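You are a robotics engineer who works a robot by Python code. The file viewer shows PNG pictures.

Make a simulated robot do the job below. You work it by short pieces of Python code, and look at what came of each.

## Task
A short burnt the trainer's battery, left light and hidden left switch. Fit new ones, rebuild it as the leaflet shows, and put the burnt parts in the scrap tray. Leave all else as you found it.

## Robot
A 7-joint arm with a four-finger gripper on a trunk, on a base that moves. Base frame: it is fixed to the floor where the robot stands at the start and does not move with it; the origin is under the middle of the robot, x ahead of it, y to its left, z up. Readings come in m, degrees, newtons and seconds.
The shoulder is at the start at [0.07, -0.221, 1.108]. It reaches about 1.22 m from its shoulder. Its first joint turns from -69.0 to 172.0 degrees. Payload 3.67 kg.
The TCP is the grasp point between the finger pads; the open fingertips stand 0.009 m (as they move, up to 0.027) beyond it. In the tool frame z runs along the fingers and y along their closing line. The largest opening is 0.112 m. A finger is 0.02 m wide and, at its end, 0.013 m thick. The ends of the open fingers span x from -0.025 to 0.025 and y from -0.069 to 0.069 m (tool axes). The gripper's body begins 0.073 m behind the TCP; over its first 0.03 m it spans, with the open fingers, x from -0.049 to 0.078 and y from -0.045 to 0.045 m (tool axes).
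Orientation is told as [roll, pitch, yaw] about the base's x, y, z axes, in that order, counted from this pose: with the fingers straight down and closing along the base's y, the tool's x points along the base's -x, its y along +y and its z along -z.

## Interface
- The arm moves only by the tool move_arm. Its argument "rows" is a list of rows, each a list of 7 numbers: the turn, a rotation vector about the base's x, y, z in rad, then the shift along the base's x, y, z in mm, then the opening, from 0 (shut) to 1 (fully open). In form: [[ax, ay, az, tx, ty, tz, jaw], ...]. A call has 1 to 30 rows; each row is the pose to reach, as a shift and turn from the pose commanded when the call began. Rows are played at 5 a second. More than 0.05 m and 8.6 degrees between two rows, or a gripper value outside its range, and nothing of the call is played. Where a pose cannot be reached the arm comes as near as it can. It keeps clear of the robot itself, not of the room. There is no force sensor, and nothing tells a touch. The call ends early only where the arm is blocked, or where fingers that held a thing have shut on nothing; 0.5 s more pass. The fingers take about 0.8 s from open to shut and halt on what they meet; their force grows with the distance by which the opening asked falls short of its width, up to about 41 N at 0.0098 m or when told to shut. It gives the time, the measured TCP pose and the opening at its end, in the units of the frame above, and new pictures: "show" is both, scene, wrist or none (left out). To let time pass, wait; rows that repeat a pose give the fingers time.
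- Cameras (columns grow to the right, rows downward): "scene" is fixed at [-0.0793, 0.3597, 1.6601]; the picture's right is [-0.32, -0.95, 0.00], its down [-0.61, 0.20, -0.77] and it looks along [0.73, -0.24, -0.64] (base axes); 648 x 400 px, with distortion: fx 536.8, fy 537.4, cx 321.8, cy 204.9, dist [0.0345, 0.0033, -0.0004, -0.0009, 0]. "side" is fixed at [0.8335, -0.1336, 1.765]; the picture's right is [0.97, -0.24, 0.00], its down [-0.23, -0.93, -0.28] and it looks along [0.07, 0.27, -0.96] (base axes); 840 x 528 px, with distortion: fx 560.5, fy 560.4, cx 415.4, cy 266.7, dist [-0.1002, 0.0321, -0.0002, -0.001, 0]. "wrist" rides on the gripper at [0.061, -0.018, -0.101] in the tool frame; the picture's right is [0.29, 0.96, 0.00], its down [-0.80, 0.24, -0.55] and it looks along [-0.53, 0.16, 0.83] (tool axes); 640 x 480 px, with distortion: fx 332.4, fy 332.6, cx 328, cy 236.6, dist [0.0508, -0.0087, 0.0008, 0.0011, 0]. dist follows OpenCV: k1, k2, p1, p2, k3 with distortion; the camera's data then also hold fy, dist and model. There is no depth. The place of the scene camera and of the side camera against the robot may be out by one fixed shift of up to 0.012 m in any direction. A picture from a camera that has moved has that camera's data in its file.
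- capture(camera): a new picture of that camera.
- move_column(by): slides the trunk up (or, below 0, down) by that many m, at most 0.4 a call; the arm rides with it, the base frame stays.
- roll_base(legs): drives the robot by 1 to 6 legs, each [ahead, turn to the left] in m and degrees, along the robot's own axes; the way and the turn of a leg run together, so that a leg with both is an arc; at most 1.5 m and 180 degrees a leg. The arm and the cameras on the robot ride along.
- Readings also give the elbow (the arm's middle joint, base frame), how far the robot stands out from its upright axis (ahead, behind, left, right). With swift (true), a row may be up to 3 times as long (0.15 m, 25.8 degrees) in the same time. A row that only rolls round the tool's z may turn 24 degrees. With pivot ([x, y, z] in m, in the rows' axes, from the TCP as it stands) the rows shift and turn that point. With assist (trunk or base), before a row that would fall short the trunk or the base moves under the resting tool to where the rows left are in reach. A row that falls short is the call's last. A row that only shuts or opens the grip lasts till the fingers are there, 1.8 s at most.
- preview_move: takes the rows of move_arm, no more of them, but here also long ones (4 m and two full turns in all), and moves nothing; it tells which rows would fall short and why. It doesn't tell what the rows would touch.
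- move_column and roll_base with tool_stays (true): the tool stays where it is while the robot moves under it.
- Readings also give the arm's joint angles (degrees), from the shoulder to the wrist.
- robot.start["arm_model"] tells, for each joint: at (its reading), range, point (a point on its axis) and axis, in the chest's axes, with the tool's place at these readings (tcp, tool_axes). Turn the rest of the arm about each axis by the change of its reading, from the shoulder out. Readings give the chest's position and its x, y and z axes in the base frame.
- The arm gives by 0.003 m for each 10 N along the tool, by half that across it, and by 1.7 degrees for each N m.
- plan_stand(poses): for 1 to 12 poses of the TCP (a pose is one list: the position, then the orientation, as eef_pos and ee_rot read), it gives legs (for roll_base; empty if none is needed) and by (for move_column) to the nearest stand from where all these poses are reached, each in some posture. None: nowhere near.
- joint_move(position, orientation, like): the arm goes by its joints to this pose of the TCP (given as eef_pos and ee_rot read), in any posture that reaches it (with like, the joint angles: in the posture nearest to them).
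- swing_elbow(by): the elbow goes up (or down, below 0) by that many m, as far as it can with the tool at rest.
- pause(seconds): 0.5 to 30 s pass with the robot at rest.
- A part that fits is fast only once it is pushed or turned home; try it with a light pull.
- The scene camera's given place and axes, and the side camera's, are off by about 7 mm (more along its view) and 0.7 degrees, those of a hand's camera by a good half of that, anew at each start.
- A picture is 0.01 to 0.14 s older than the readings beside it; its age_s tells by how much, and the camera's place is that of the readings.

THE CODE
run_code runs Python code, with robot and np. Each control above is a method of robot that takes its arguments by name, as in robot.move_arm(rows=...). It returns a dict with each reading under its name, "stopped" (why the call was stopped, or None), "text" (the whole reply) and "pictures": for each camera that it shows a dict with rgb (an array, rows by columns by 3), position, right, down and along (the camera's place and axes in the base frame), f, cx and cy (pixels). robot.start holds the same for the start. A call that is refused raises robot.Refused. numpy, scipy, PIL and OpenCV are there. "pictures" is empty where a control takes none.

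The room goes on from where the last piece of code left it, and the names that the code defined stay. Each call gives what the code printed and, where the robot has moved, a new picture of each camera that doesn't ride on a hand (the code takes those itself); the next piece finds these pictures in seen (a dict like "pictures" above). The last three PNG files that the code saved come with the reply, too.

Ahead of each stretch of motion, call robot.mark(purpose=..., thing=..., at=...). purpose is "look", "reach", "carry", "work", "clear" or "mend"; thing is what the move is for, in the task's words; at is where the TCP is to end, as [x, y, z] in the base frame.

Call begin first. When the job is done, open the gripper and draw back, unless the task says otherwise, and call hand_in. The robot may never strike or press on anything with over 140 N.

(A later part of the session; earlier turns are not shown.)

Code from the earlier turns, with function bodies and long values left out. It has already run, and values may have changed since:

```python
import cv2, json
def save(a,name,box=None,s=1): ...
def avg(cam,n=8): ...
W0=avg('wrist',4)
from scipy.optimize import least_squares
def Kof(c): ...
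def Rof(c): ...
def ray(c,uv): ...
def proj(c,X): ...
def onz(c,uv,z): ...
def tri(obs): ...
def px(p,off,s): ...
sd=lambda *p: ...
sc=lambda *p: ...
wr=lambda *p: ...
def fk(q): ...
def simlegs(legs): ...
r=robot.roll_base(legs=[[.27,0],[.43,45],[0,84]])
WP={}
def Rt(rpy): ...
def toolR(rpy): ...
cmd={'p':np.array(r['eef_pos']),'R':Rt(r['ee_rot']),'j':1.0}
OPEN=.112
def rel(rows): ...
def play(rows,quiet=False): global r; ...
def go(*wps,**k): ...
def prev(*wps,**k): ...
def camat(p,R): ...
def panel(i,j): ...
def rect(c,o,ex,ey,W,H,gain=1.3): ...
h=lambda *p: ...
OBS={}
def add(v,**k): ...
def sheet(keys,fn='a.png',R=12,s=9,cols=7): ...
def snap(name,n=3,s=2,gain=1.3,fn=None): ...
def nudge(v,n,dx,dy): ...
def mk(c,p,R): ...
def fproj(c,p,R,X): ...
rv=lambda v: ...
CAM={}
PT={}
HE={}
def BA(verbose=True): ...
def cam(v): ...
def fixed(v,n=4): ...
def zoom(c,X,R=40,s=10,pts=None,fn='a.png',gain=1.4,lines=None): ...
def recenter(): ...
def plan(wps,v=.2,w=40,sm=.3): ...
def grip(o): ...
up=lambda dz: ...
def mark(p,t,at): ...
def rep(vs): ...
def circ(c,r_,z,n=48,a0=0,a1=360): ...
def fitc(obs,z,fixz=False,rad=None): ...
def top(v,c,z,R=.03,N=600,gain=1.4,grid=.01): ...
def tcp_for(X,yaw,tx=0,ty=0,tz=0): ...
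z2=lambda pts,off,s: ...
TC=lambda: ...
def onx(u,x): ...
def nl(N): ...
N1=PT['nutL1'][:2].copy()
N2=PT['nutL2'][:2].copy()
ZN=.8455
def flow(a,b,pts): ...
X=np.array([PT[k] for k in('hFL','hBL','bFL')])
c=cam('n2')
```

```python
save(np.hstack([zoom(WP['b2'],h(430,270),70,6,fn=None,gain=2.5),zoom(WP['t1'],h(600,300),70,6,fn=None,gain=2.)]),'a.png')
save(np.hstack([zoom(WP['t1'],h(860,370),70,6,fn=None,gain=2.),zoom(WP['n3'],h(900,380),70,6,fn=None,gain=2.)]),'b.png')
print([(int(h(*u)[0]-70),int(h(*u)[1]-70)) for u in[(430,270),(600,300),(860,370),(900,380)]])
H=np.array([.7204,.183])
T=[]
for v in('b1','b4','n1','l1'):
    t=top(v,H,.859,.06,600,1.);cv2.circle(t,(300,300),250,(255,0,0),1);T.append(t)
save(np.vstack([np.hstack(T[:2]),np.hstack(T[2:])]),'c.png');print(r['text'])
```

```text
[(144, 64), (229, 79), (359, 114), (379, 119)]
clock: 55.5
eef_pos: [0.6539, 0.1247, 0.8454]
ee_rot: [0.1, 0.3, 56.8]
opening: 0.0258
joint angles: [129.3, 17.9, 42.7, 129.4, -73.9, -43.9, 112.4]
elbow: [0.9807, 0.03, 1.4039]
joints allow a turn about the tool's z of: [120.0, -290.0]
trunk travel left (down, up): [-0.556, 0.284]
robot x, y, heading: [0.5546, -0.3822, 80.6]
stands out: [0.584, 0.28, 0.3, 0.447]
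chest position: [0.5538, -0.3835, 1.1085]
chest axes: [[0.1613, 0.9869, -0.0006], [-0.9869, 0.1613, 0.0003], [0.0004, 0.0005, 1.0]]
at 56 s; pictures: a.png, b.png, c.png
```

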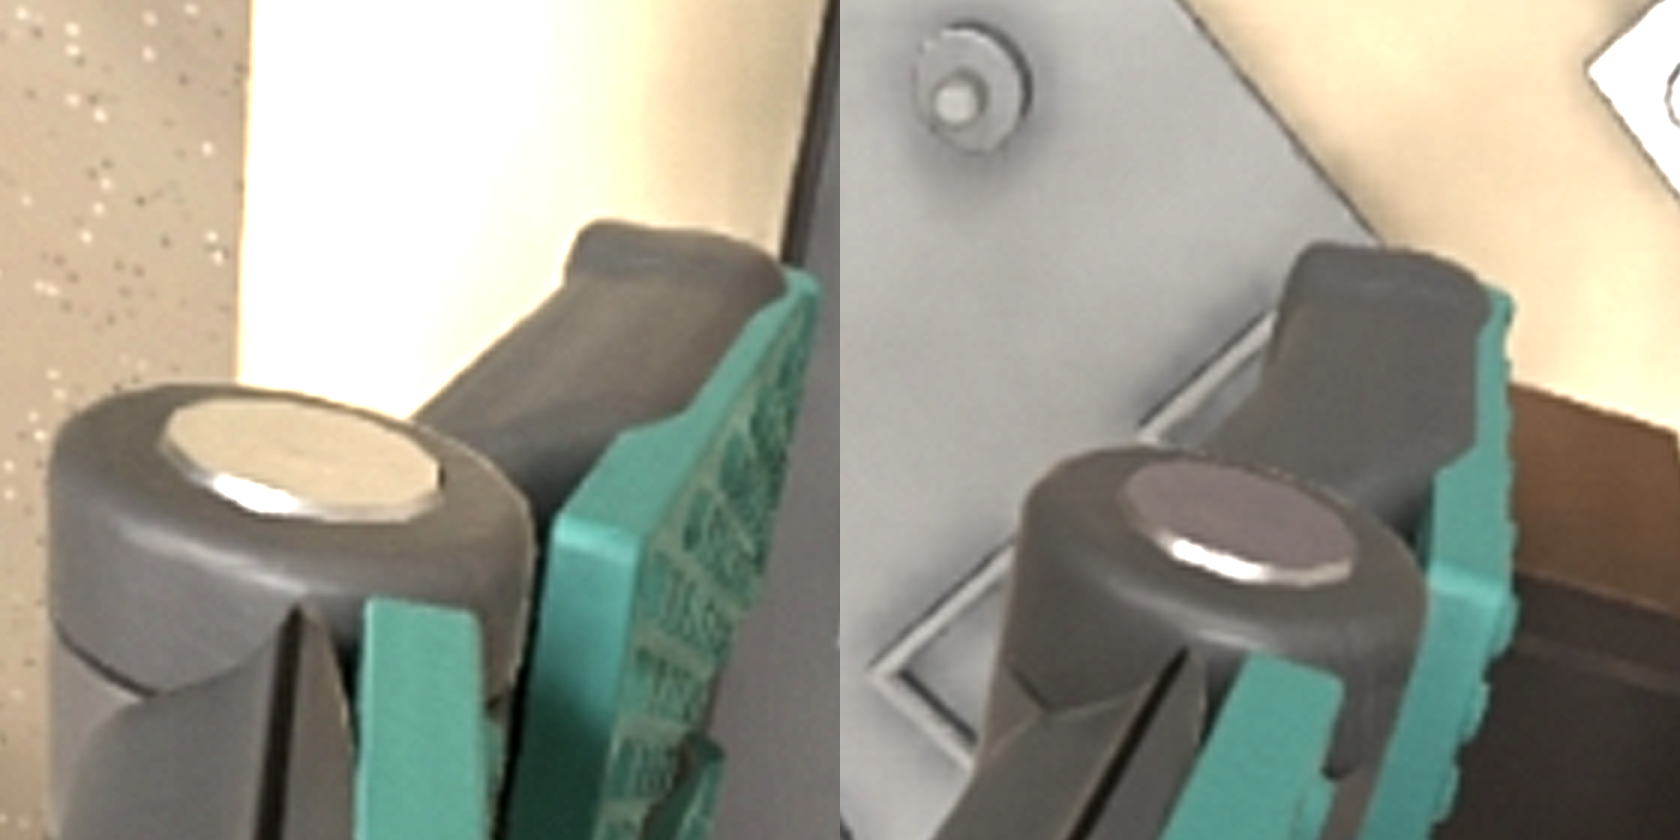

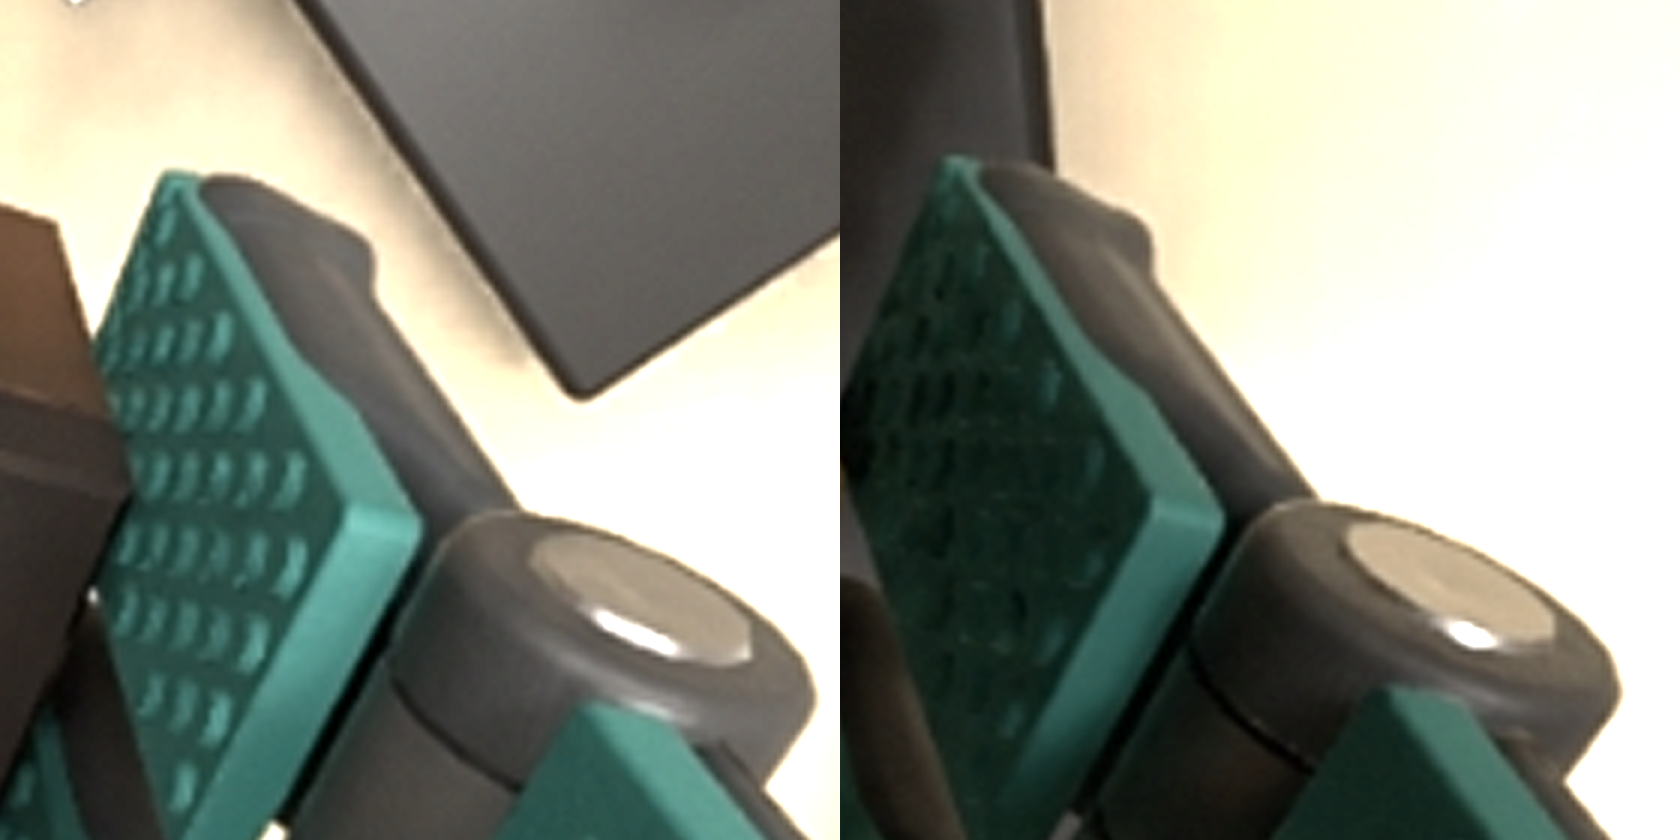

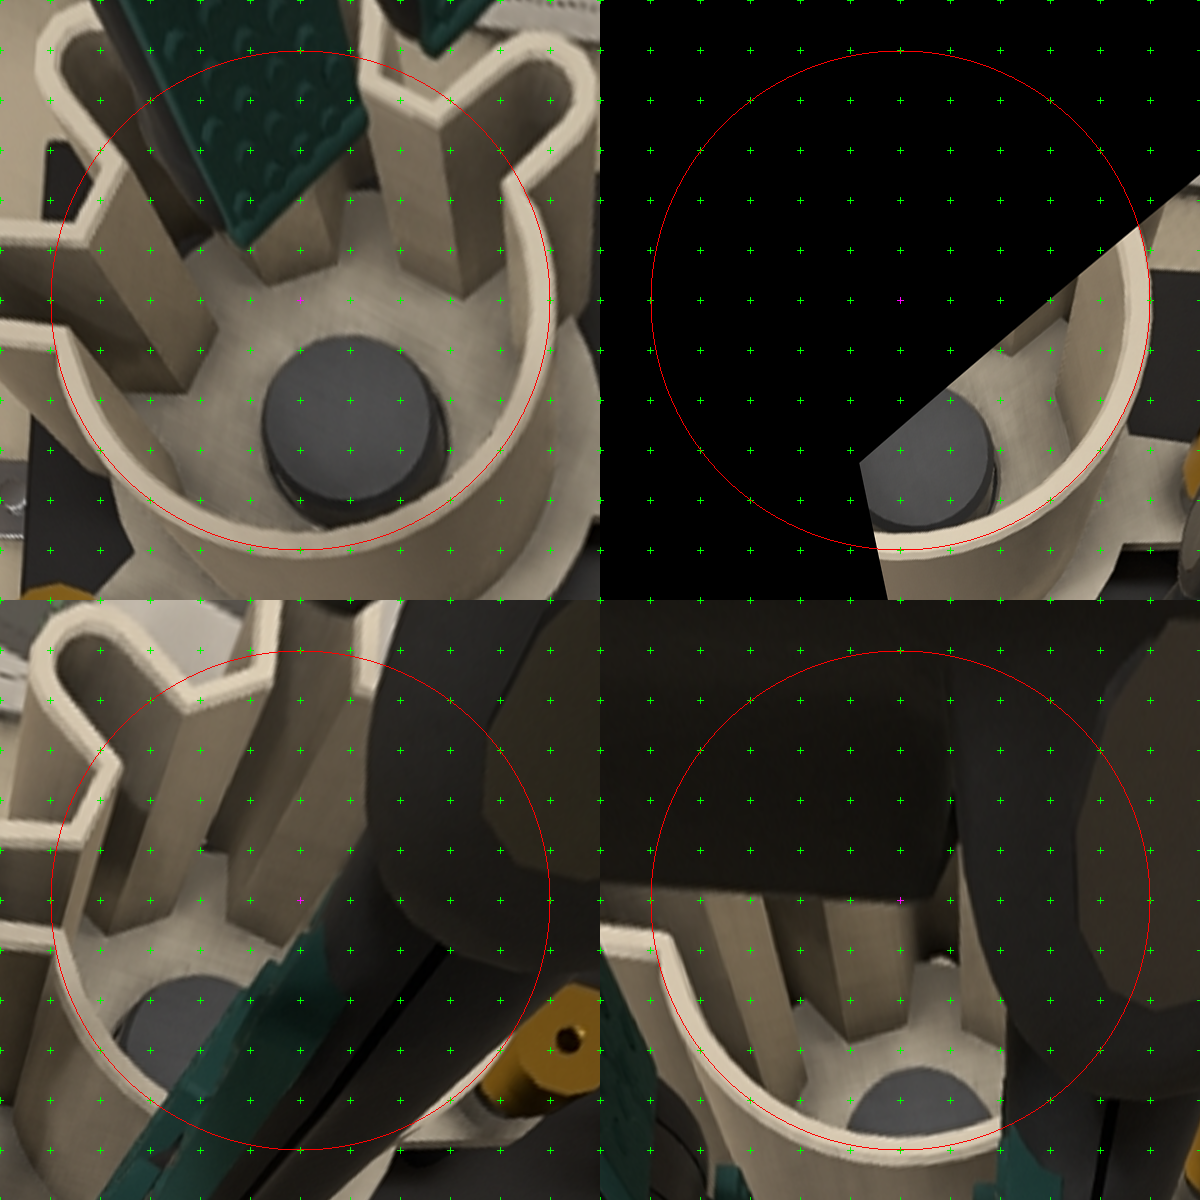

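```python
def supp(u,op,side):
    o,d=ray(TC(),u);o=o-[0,side*(op/2-.0129),0];t=-(o[:2]@d[:2])/(d[:2]@d[:2]);X=o+t*d;X2=o+d*(.022-o[0])/d[0]
    return 'r %.4f ang %.0f | at x=.022: y %.4f z %.4f'%(np.linalg.norm(X[:2]),np.degrees(np.arctan2(X[1],X[0])),X2[1],X2[2])
for p in[(578,230),(560,288),(490,345),(412,417),(160,386),(90,405),(52,445)]:print('L60',supp(px(p,(144,64),6),.06,-1))
for p in[(455,255),(420,380),(365,452),(215,470),(185,520)]:print('L17',supp(px(p,(229,79),6),.0177,-1))
for p in[(305,222),(315,280),(400,390),(480,497),(600,540),(700,595),(770,665)]:print('R26',supp(px(p,(379,119),6),.0258,1))
```

```text
L60 r 0.0356 ang -56 | at x=.022: y -0.0281 z 0.0308
L60 r 0.0341 ang -58 | at x=.022: y -0.0264 z 0.0187
L60 r 0.0347 ang -57 | at x=.022: y -0.0271 z 0.0063
L60 r 0.0349 ang -57 | at x=.022: y -0.0274 z -0.0060
L60 r 0.0415 ang -48 | at x=.022: y -0.0361 z -0.0106
L60 r 0.0422 ang -47 | at x=.022: y -0.0373 z -0.0145
L60 r 0.0419 ang -47 | at x=.022: y -0.0367 z -0.0192
L17 r 0.0251 ang -92 | at x=.022: y -0.0258 z 0.0319
L17 r 0.0257 ang -91 | at x=.022: y -0.0262 z 0.0072
L17 r 0.0285 ang -88 | at x=.022: y -0.0279 z -0.0048
L17 r 0.0375 ang -78 | at x=.022: y -0.0337 z -0.0119
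L17 r 0.0379 ang -78 | at x=.022: y -0.0340 z -0.0178
R26 r 0.0347 ang 32 | at x=.022: y 0.0302 z 0.0365
R26 r 0.0335 ang 34 | at x=.022: y 0.0274 z 0.0240
R26 r 0.0338 ang 33 | at x=.022: y 0.0281 z 0.0081
R26 r 0.0340 ang 33 | at x=.022: y 0.0284 z -0.0046
R26 r 0.0364 ang 30 | at x=.022: y 0.0345 z -0.0059
R26 r 0.0378 ang 29 | at x=.022: y 0.0384 z -0.0094
R26 r 0.0380 ang 28 | at x=.022: y 0.0391 z -0.0155
at 56 s; pictures: none, as the robot has not moved
```

```python
ZN=.8487
go(([*N1,ZN],None,.031),v=.02);grip(.017);snap('n4',s=1.5)
def locate(v,obs):
    """hand pose from known points (2x pixels), rotation mostly from readings"""
    c=cam(v);X=np.array([PT[k] for k in obs]);U=np.array([h(*u) for u in obs.values()])
    def f(x):
        M=rv(x[3:])@c['M'];p=c['p']+x[:3];return np.r_[(fproj(c,p+M@HE['T'],M@HE['RC'],X)-U).ravel()/.5,x[:3]/.004,x[3:]/.0013]
    s=least_squares(f,np.zeros(6),x_scale=1e-3);M=rv(s.x[3:])@c['M'];p=c['p']+s.x[:3];CAM[v]=mk(c,p+M@HE['T'],M@HE['RC']);CAM[v].update(p=p,M=M)
    print(v,'tcp',p,'minus cmd',((p-WP[v]['cmd'])*1e3).round(1),'res',(s.fun[:-6]/2).round(1));return p
go((up(.0005),92,None),w=35);snap('n5',s=1.5);
```

```text
t 57.0 pos [0.6532, 0.1254, 0.8471] err mm [-1.1  0.9 -1.6] rot [0.1, 0.3, 56.8] open 0.0309 q [129.3, 18.0, 42.9, 129.2, -73.5, -44.0, 112.1]
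t 57.6 pos [0.6542, 0.1244, 0.8474] err mm [-0.1 -0.1 -1.3] rot [-0.1, 0.4, 56.6] open 0.0256 q [129.4, 18.0, 42.9, 129.3, -73.4, -44.1, 112.0]
t 59.4 pos [0.6545, 0.1245, 0.8474] err mm [ 0.2 -0.  -1.8] rot [0.0, 0.2, 92.1] open 0.0256 q [126.6, 20.7, 46.1, 129.4, -76.3, -48.4, 78.4]
at 59 s; pictures: scene, side, n4.png, n5.png
```

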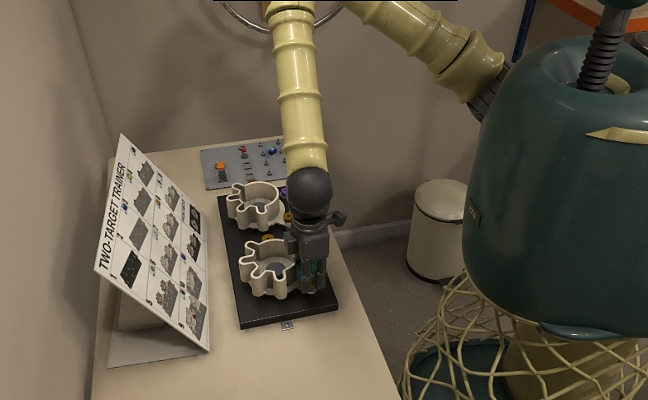

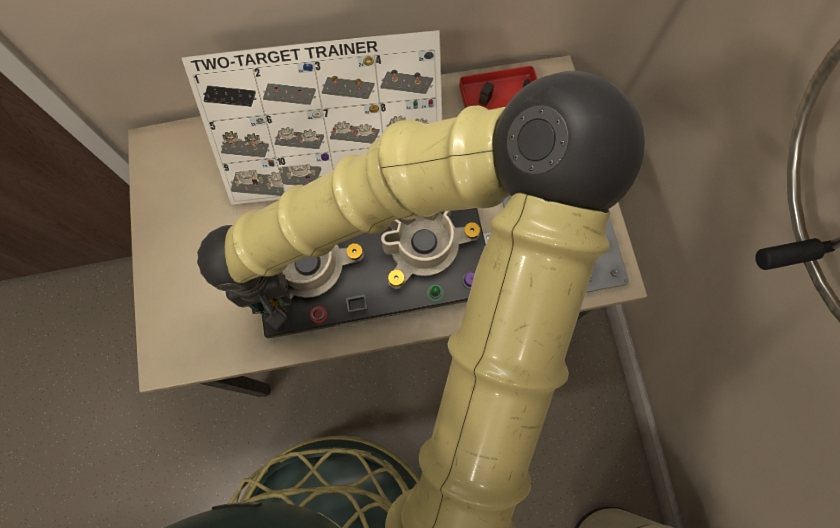

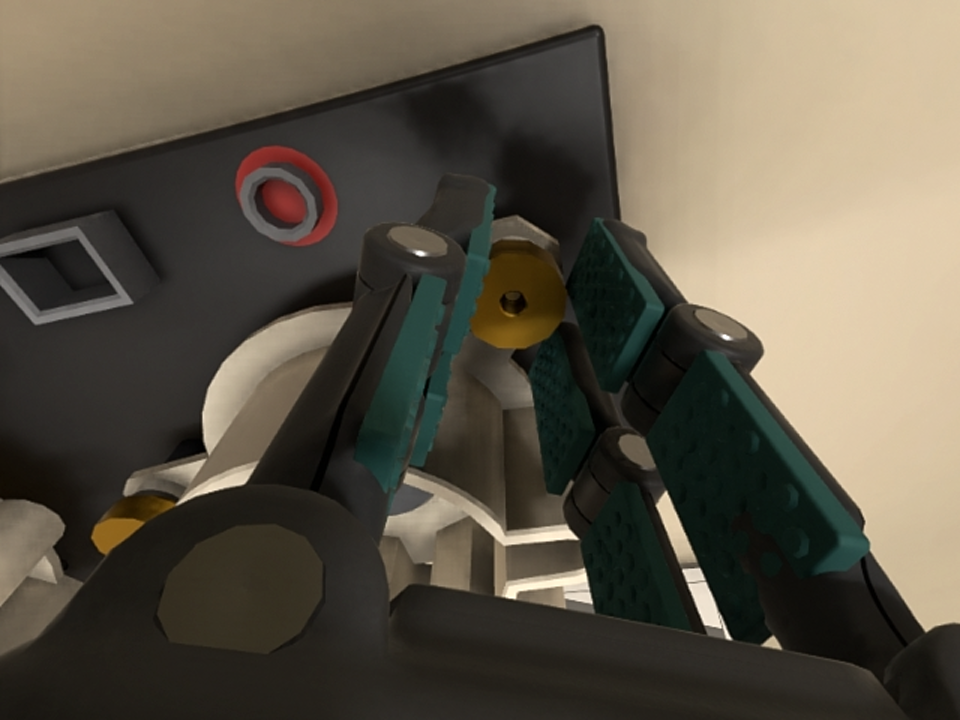

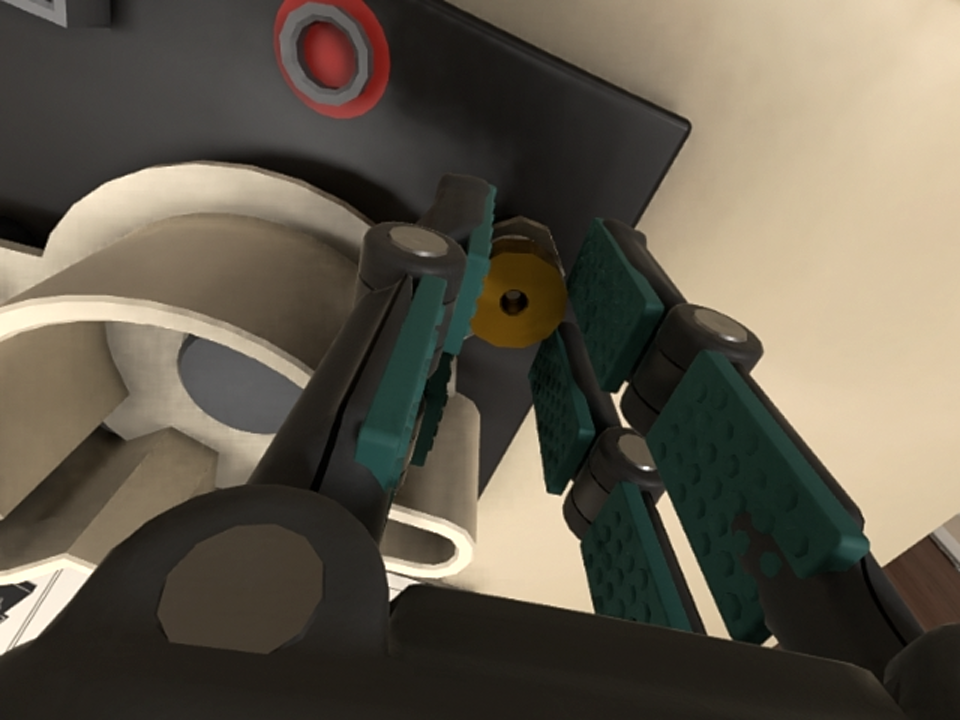

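```python
def held(vs,fn='a.png',z=.021,R=.018,N=540,gain=2.5):
    T=[]
    for v in vs:
        c=TC();c['rgb']=WP[v]['rgb'];s=2*R/N;t=rect(c,np.array([R,-R,z]),np.array([0,s,0]),np.array([-s,0,0]),N,N,gain);cv2.drawMarker(t,(N//2,N//2),(255,0,255),cv2.MARKER_CROSS,12,1);cv2.putText(t,v,(3,14),0,.5,(0,255,0),1);T.append(t)
    save(np.hstack(T),fn)
held(['n2','n4','n5'])
```

```text
at 59 s; pictures: a.png
```

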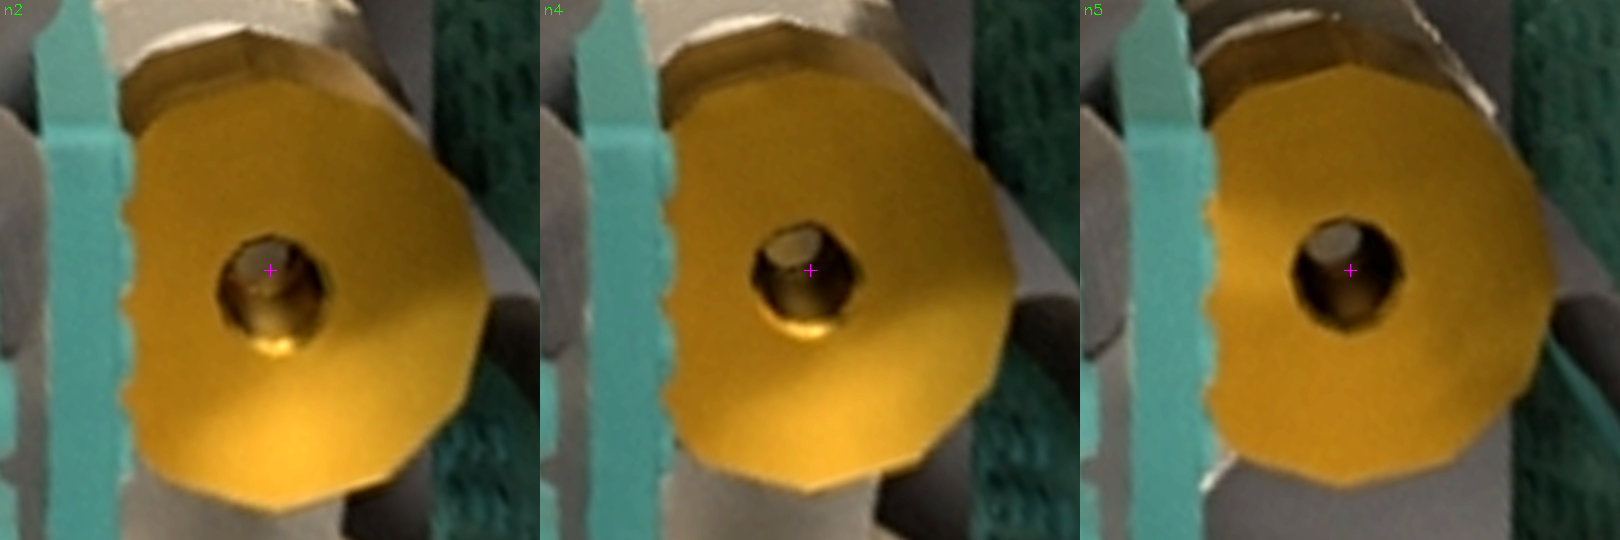

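```python
go((up(.001),212,None),w=90);snap('n6',s=1.5)
go((up(.001),326.4,None),w=90);snap('n7',s=1.5);held(['n5','n6','n7']);rep(['n2','n4','n5','n6','n7'])
```

```text
t 61.5 pos [0.6547, 0.1249, 0.8479] err mm [ 0.4  0.4 -2.3] rot [0.0, 0.4, -147.7] open 0.0256 q [119.5, 26.3, 53.9, 129.5, -81.6, -57.5, -39.2]
t 63.4 pos [0.6546, 0.1244, 0.8495] err mm [ 0.3 -0.1 -1.7] rot [0.1, 0.1, -33.3] open 0.0256 q [114.8, 29.1, 58.9, 129.6, -84.1, -62.5, -152.9]
n2 read [-0.4  0.2 -0.1] cam [-0.6 -1.6  0. ] fit [-0.2 -0.3 -0. ] [ 0.12  0.21 56.61]
n4 read [-0.1 -0.1 -1.3] cam [ 0.1 -1.2 -0.1] fit [ 0.  -0.3 -0.3] [-0.13  0.45 56.68]
n5 read [ 0.2 -0.  -1.8] cam [-0.3 -0.7 -0.4] fit [-0.  -0.2 -0.5] [-0.06  0.26 92.17]
n6 read [ 0.4  0.4 -2.3] cam [-0.4  1.  -1.9] fit [ 0.   0.3 -0.9] [  -0.12    0.31 -147.82]
n7 read [ 0.3 -0.1 -1.7] cam [ 0.4 -0.4 -1.9] fit [ 0.2 -0.1 -0.8] [  0.13   0.21 -33.3 ]
at 63 s; pictures: scene, side, n6.png, n7.png, a.png
```

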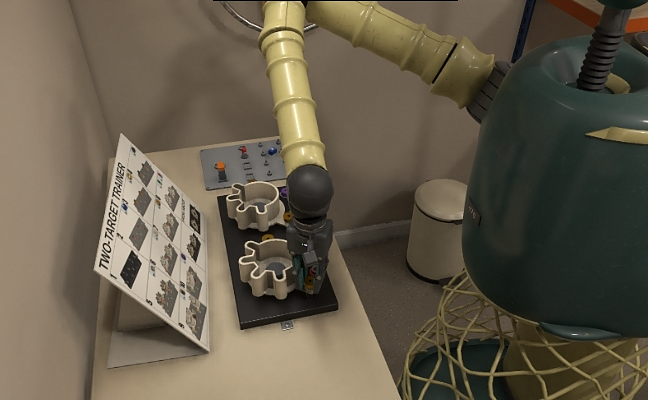

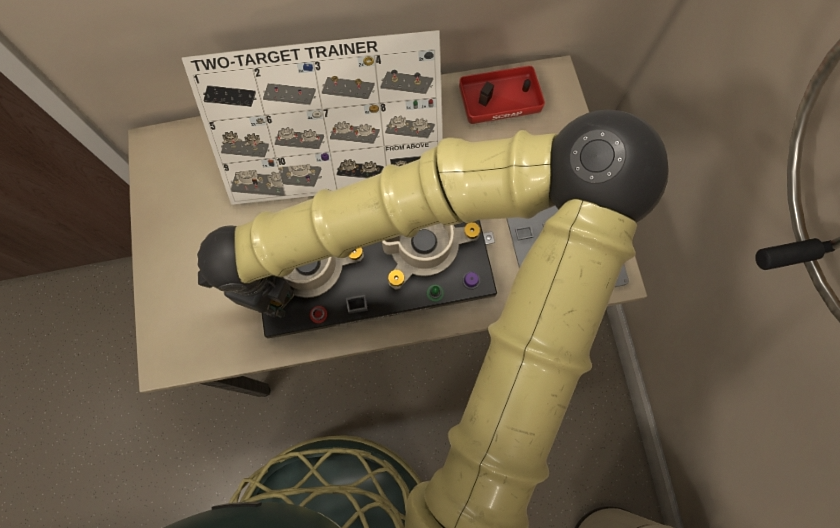

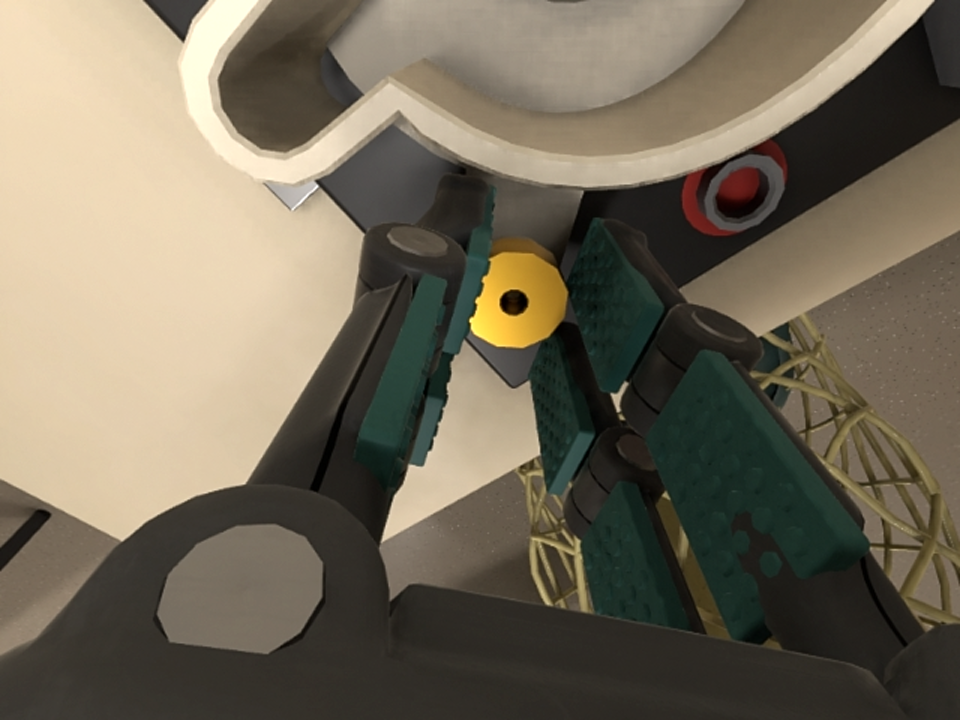

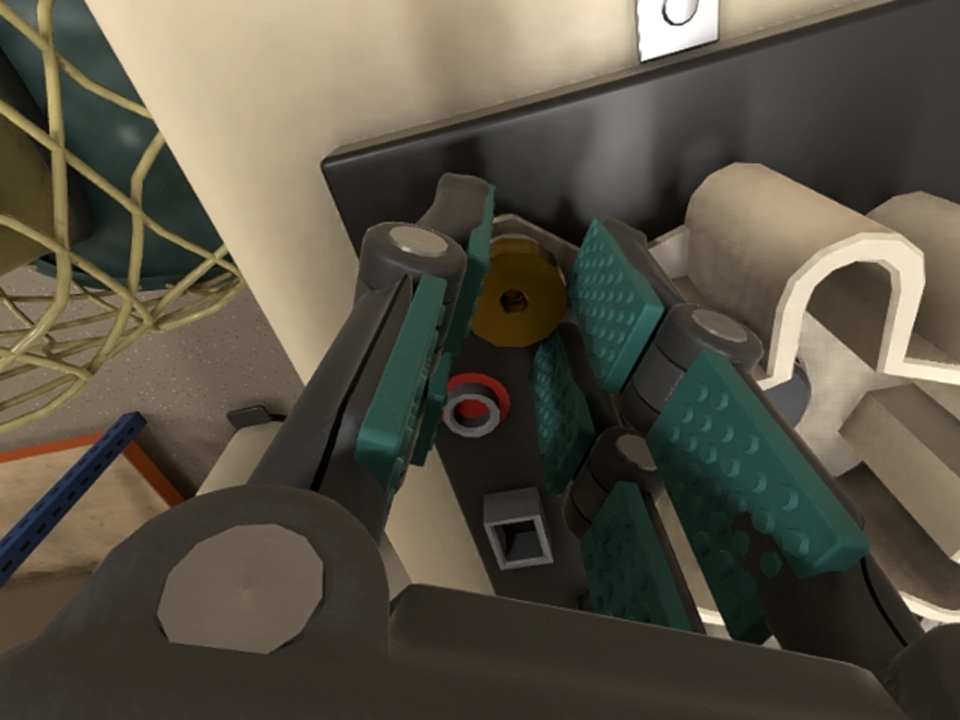

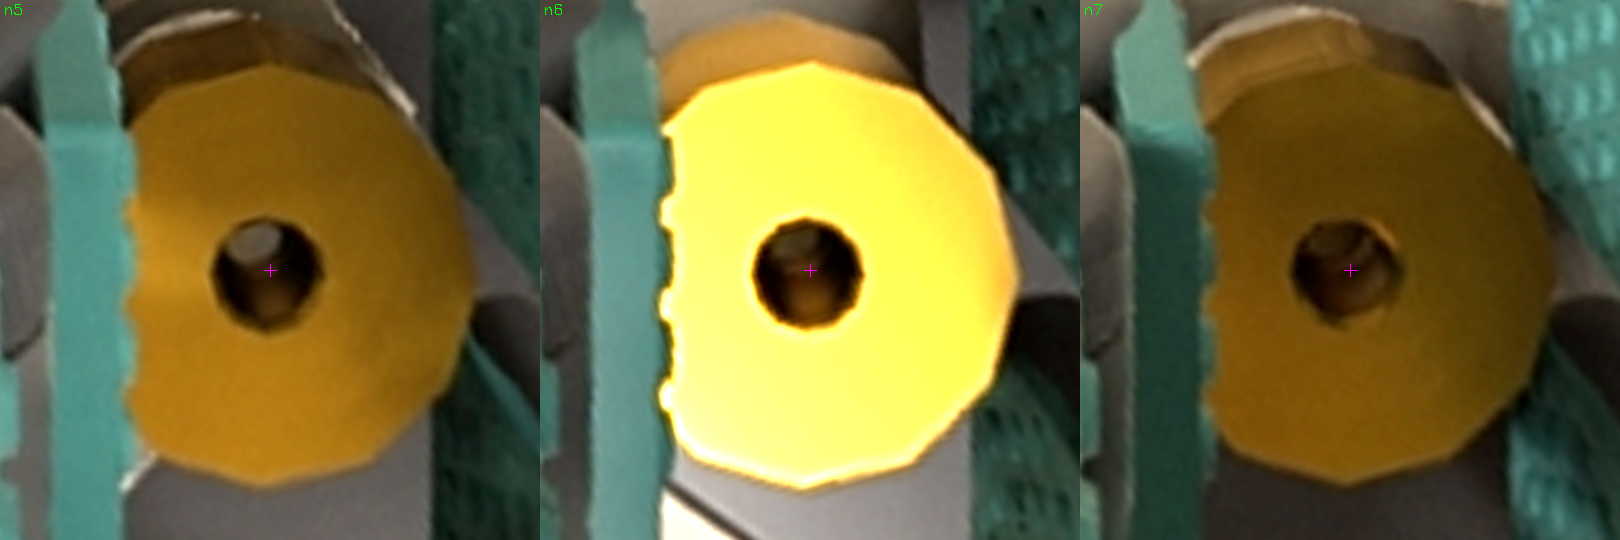

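```python
q=lambda x,y:((x+.5)*4/3-.5,(y+.5)*4/3-.5)
add('n2',hFL=q(72,228),hBL=q(128,306),hBR=q(27,329),bFL=q(602,26))
add('n4',hFL=q(78,225),hBL=q(134,303),hBR=q(35,325),bFL=q(600,28))
add('n7',hFL=q(485,527),hBL=q(540,514),hBR=q(553,562),hFR=q(499,570),bFL=q(323,164))
sheet([k for k in OBS if k[0] in('n2','n4','n7')])
for v in('n2','n4','n7'): locate(v,{k[1]:OBS[k]*2+.5 for k in OBS if k[0]==v})
for k in [k for k in OBS if k[0] in('n2','n4','n7')]: OBS.pop(k)
```

```text
n2 tcp [0.6551 0.1246 0.8452] minus cmd [ 0.9  0.1 -0.3] res [-1.3 -0.1  0.1  0.1  1.1 -0.3  0.2  0.3]
n4 tcp [0.6549 0.1246 0.8477] minus cmd [ 0.6  0.1 -1. ] res [-0.4  0.2 -0.3 -0.2  0.5 -0.3  0.2  0.3]
n7 tcp [0.6549 0.124  0.8483] minus cmd [ 0.6 -0.5 -2.9] res [-1.2 -1.9  0.   0.7  0.3  0.3  0.9  0.7  0.   0.1]
at 63 s; pictures: a.png
```

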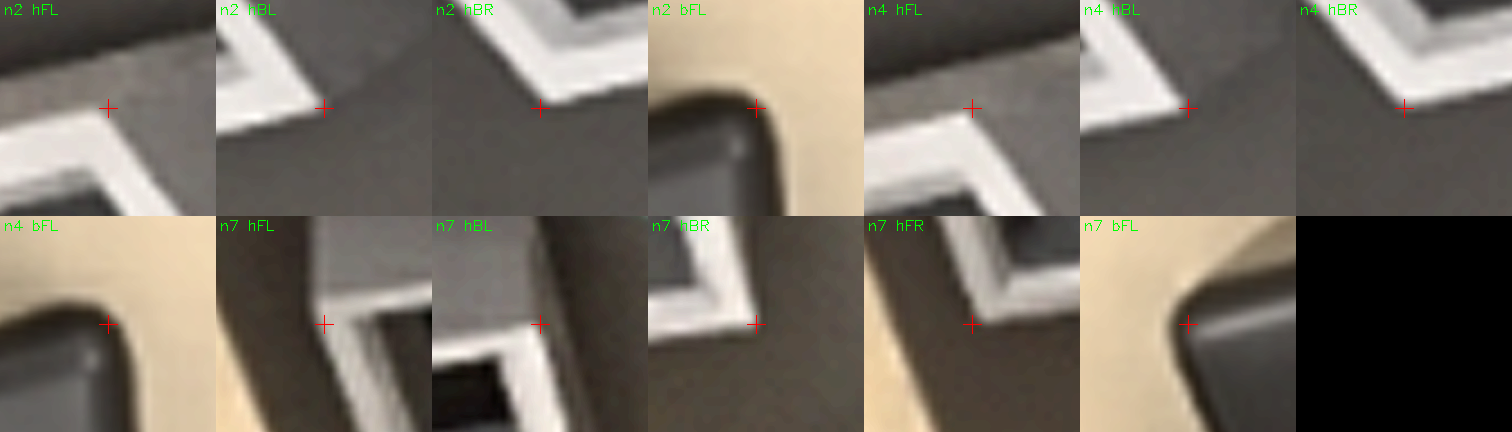

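```python
H=np.array([.7204,.182])
def spin(p0,p1,y0,y1,j=None):
    n=int(np.ceil(abs(y1-y0)/100));p0=np.array(p0,float);p1=np.array(p1,float)
    return [(p0+(p1-p0)*(i+1)/n,y0+(y1-y0)*(i+1)/n,j) for i in range(n)]
def rel(rows):
    out=[];prev_=np.zeros(3)
    for p,R,j in rows:
        v=(R*cmd['R'].inv()).as_rotvec();n=np.linalg.norm(v)
        if n>1e-6:
            alt=v-v/n*2*np.pi
            if np.linalg.norm(alt-prev_)<np.linalg.norm(v-prev_):v=alt
        prev_=v;out.append([*map(float,v),*map(float,(p-cmd['p'])*1000),float(np.clip(j,0,1))])
    return out
def play(rows,quiet=False):
    global r
    for i in range(0,len(rows),30):
        ch=rows[i:i+30];r=robot.move_arm(rows=rel(ch));cmd.update(p=ch[-1][0].copy(),R=ch[-1][1],j=ch[-1][2])
        if r['stopped']: print('STOPPED',r['text']);raise RuntimeError('stopped')
    if not quiet: print('t',r['clock'],'pos',r['eef_pos'],'err mm',((np.array(r['eef_pos'])-cmd['p'])*1000).round(1),'rot',r['ee_rot'],'open',r['opening'],'q',r['joint angles'])
    return r
def rewind(N,z,y0,y1):
    o=(N-H)/np.linalg.norm(N-H)*.003;grip(.032)
    go(([*N,z+.0095],None,None),([*(N+o),z+.011],None,None),*spin([*(N+o),z+.011],[*(N+o),z+.011],y0,y1),([*N,z+.0095],None,None),([*N,z],None,None),v=.04,w=110,sm=.2)
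rewind(N1,.8495,326.4,26.4);grip(.017);snap('n8',s=1)
go(*spin(up(.0025),up(.0035),26.4,176.4),w=100);snap('n9',s=1)
go(*spin(up(0),up(.001),176.4,326.4),w=100);snap('n10',s=1.5);held(['n8','n9','n10']);rep(['n8','n9','n10'])
X=np.array([PT[k] for k in('hFL','hBL','hBR','hFR','bFL')]);c=cam('n7');print(flow('n7','n10',proj(c,X)),proj(c,X-[0,0,.001])-proj(c,X))
```

```text
t 64.0 pos [0.6539, 0.1247, 0.85] err mm [-0.4  0.2 -1.2] rot [0.3, 0.2, -33.7] open 0.0324 q [114.9, 29.2, 58.9, 129.7, -83.9, -62.5, -152.5]
t 68.0 pos [0.6548, 0.1252, 0.8494] err mm [ 0.5  0.7 -0.1] rot [0.0, 0.0, 26.5] open 0.0324 q [135.8, 11.1, 36.3, 129.6, -65.7, -35.1, 137.3]
t 68.6 pos [0.6549, 0.1257, 0.8494] err mm [ 0.6  1.2 -0.1] rot [0.1, 0.0, 26.5] open 0.0258 q [135.8, 11.1, 36.3, 129.5, -65.8, -35.0, 137.4]
t 70.8 pos [0.6546, 0.1253, 0.8514] err mm [ 0.3  0.8 -1.6] rot [-0.2, 0.2, 176.5] open 0.0258 q [122.5, 24.4, 51.0, 129.6, -79.9, -54.2, -4.1]
t 73.0 pos [0.6543, 0.1247, 0.8513] err mm [ 0.   0.2 -2.7] rot [0.1, -0.2, -33.5] open 0.0252 q [115.6, 28.8, 58.4, 129.5, -83.3, -62.2, -153.0]
n8 read [ 0.6  1.2 -0.1] cam [-0.3 -1.3 -0.2] fit [ 0.1 -0.  -0.1] [ 0.06  0.   26.38]
n9 read [ 0.3  0.8 -1.6] cam [-0.1  0.3 -2. ] fit [ 0.1  0.2 -0.8] [ -0.31   0.17 176.48]
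n10 read [ 0.   0.2 -2.7] cam [ 0.7 -0.2 -2.8] fit [ 0.2 -0.  -1.2] [  0.1   -0.08 -33.46]
[[ 0.68   -3.4395]
 [ 0.2668 -3.3704]
 [ 0.0803 -3.7693]
 [ 0.6823 -3.6801]
 [ 1.4101 -1.3781]] [[ 0.0161 -1.2606]
 [-0.1322 -1.2523]
 [-0.1563 -1.2787]
 [-0.0265 -1.2874]
 [ 0.5957 -0.5002]]
at 73 s; pictures: scene, side, n9.png, n10.png, a.png
```

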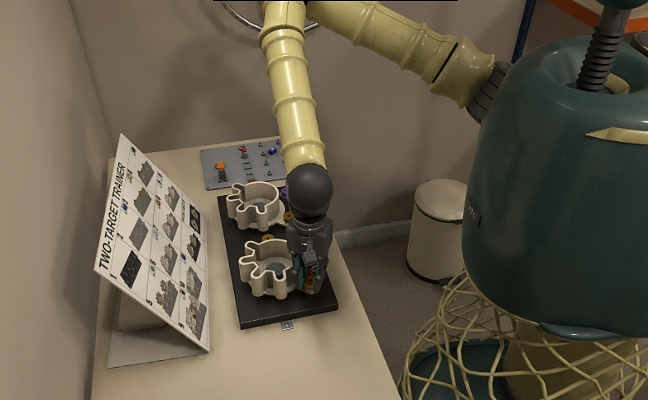

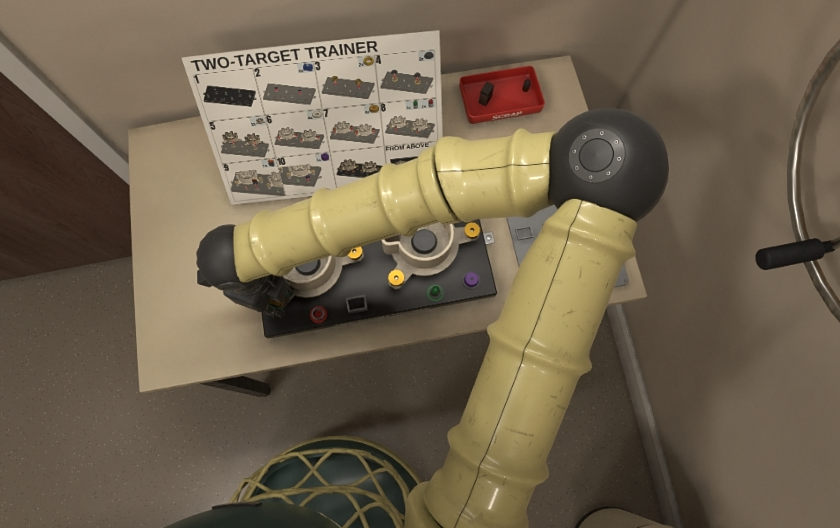

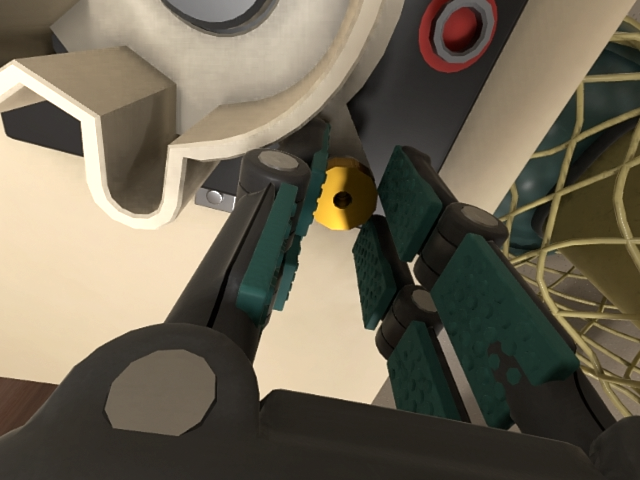

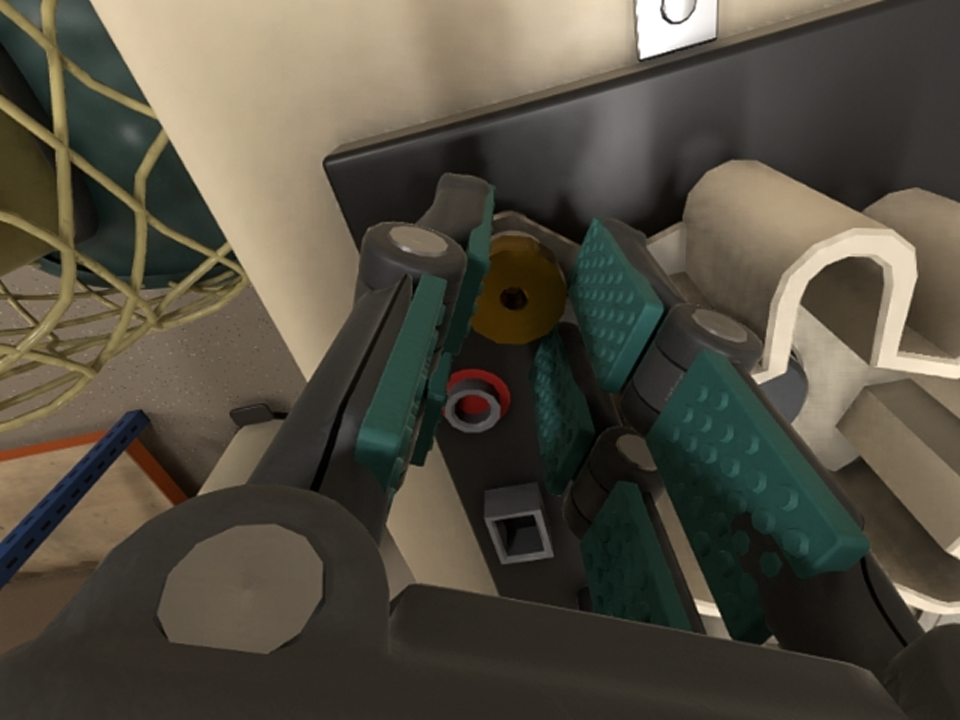

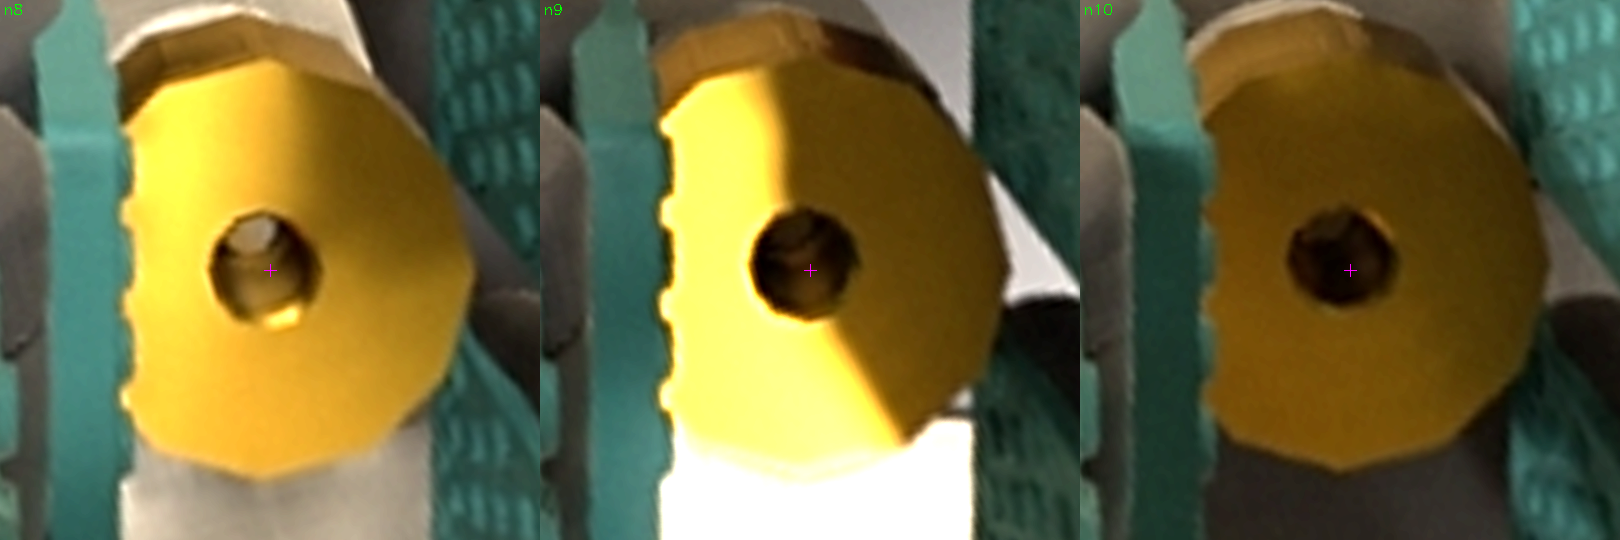

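```python
def dz(a,b,keys):
    X=np.array([PT[k] if isinstance(k,str) else k for k in keys]);c=cam(a);f=flow(a,b,proj(c,X));J=np.stack([(proj(c,X-e*.001)-proj(c,X)).ravel() for e in np.eye(3)],1)
    print('hand shift mm (z only)',(J[:,2]@f.ravel()/(J[:,2]@J[:,2])).round(2))
KN=['hFL','hBL','hBR','hFR','bFL']
def unstroke(N,z,y0,y1,name):
    rewind(N,z,y1,y0);grip(.016)
    go(*spin([*N,z],[*N,z+.001],y0,y1-60),([*N,z+.0035],y1,None),w=115,sm=.2);snap(name,s=1.5)
unstroke(N1,.8488,26.4,326.4,'n11');held(['n7','n10','n11']);rep(['n11']);dz('n7','n11',KN)
```

```text
t 73.6 pos [0.6529, 0.1261, 0.853] err mm [-1.4  1.6 -1. ] rot [0.0, 0.0, -33.4] open 0.0325 q [115.7, 28.7, 58.6, 129.5, -83.0, -62.2, -153.1]
Traceback (most recent call last):
  File "code36", line 7, in unstroke
    rewind(N,z,y1,y0);grip(.016)
    ~~~~~~^^^^^^^^^^^
  File "code35", line 24, in rewind
    go(([*N,z+.0095],None,None),([*(N+o),z+.011],None,None),*spin([*(N+o),z+.011],[*(N+o),z+.011],y0,y1),([*N,z+.0095],None,None),([*N,z],None,None),v=.04,w=110,sm=.2)
    ~~^^^^^^^^^^^^^^^^^^^^^^^^^^^^^^^^^^^^^^^^^^^^^^^^^^^^^^^^^^^^^^^^^^^^^^^^^^^^^^^^^^^^^^^^^^^^^^^^^^^^^^^^^^^^^^^^^^^^^^^^^^^^^^^^^^^^^^^^^^^^^^^^^^^^^^^^^^^^^^^^^
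  File "code10", line 35, in go
    def go(*wps,**k): return play(plan(wps,**k))
                             ~~~~^^^^^^^^^^^^^^^
  File "code35", line 18, in play
    ch=rows[i:i+30];r=robot.move_arm(rows=rel(ch));cmd.update(p=ch[-1][0].copy(),R=ch[-1][1],j=ch[-1][2])
                      ~~~~~~~~~~~~~~^^^^^^^^^^^^^^
Refused: row 2 steps farther than a row can; nothing moved
at 74 s; pictures: scene, side
```

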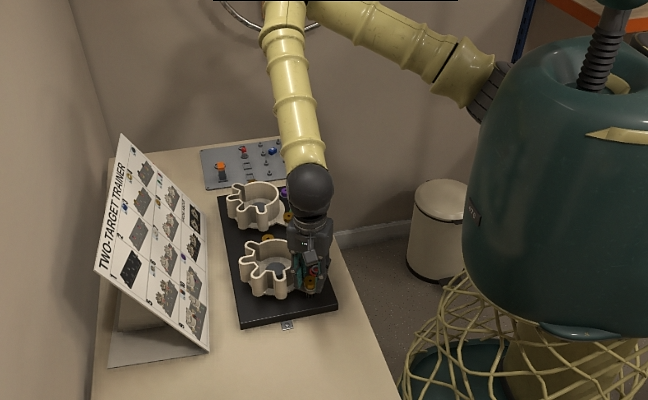

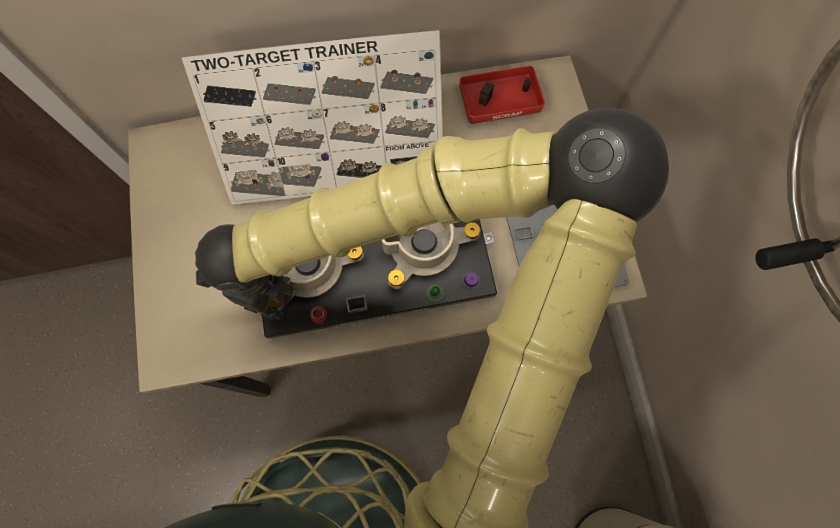

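```python
def roll_rows(p0,p1,y0,y1,j):
    n=int(np.ceil(abs(y1-y0)/23.8));p0=np.array(p0,float);p1=np.array(p1,float)
    return [(p0+(p1-p0)*(i+1)/n,Rt([0,0,y0+(y1-y0)*(i+1)/n]),j) for i in range(n)]
def rewind(N,z,y0,y1):
    o=(N-H)/np.linalg.norm(N-H)*.003;j=.032/OPEN;s=np.sign(y1-y0)*8
    if abs(cmd['j']-j)>1e-4: play([(cmd['p'].copy(),cmd['R'],j)],quiet=True)
    a=np.array([*N,z+.0085]);b=np.array([*(N+o),z+.0105])
    play([(a,Rt([0,0,y0]),j),(b,Rt([0,0,y0+s]),j),*roll_rows(b,b,y0+s,y1-s,j),(a,Rt([0,0,y1]),j),(np.array([*N,z+.002]),Rt([0,0,y1]),j),(np.array([*N,z]),Rt([0,0,y1]),j)],quiet=True)
def unstroke(N,z,y0,y1,name):
    rewind(N,z,y1,y0);grip(.016)
    rows=roll_rows([*N,z],[*N,z+.0007],y0,y1,cmd['j'])
    for i in range(6): rows[-6+i][0][2]+=.0004*(i+1)
    play(rows);snap(name,s=1.5)
unstroke(N1,.8488,26.4,326.4,'n11');held(['n7','n10','n11']);rep(['n11']);dz('n7','n11',KN)
```

```text
t 78.5 pos [0.6548, 0.1253, 0.8476] err mm [ 0.5  0.8 -1.2] rot [0.1, 0.0, 26.3] open 0.0254 q [136.6, 9.4, 34.9, 129.5, -64.3, -32.9, 136.3]
t 81.6 pos [0.6539, 0.1245, 0.8485] err mm [-0.4 -0.  -3.4] rot [0.1, 0.1, -33.3] open 0.0254 q [115.6, 28.8, 58.1, 129.6, -83.6, -61.8, -153.0]
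n11 read [-0.4 -0.  -3.4] cam [ 1.2 -1.1 -2.2] fit [ 0.2 -0.2 -1.2] [  0.09   0.04 -33.45]
hand shift mm (z only) 0.21
at 82 s; pictures: scene, side, n11.png, a.png
```

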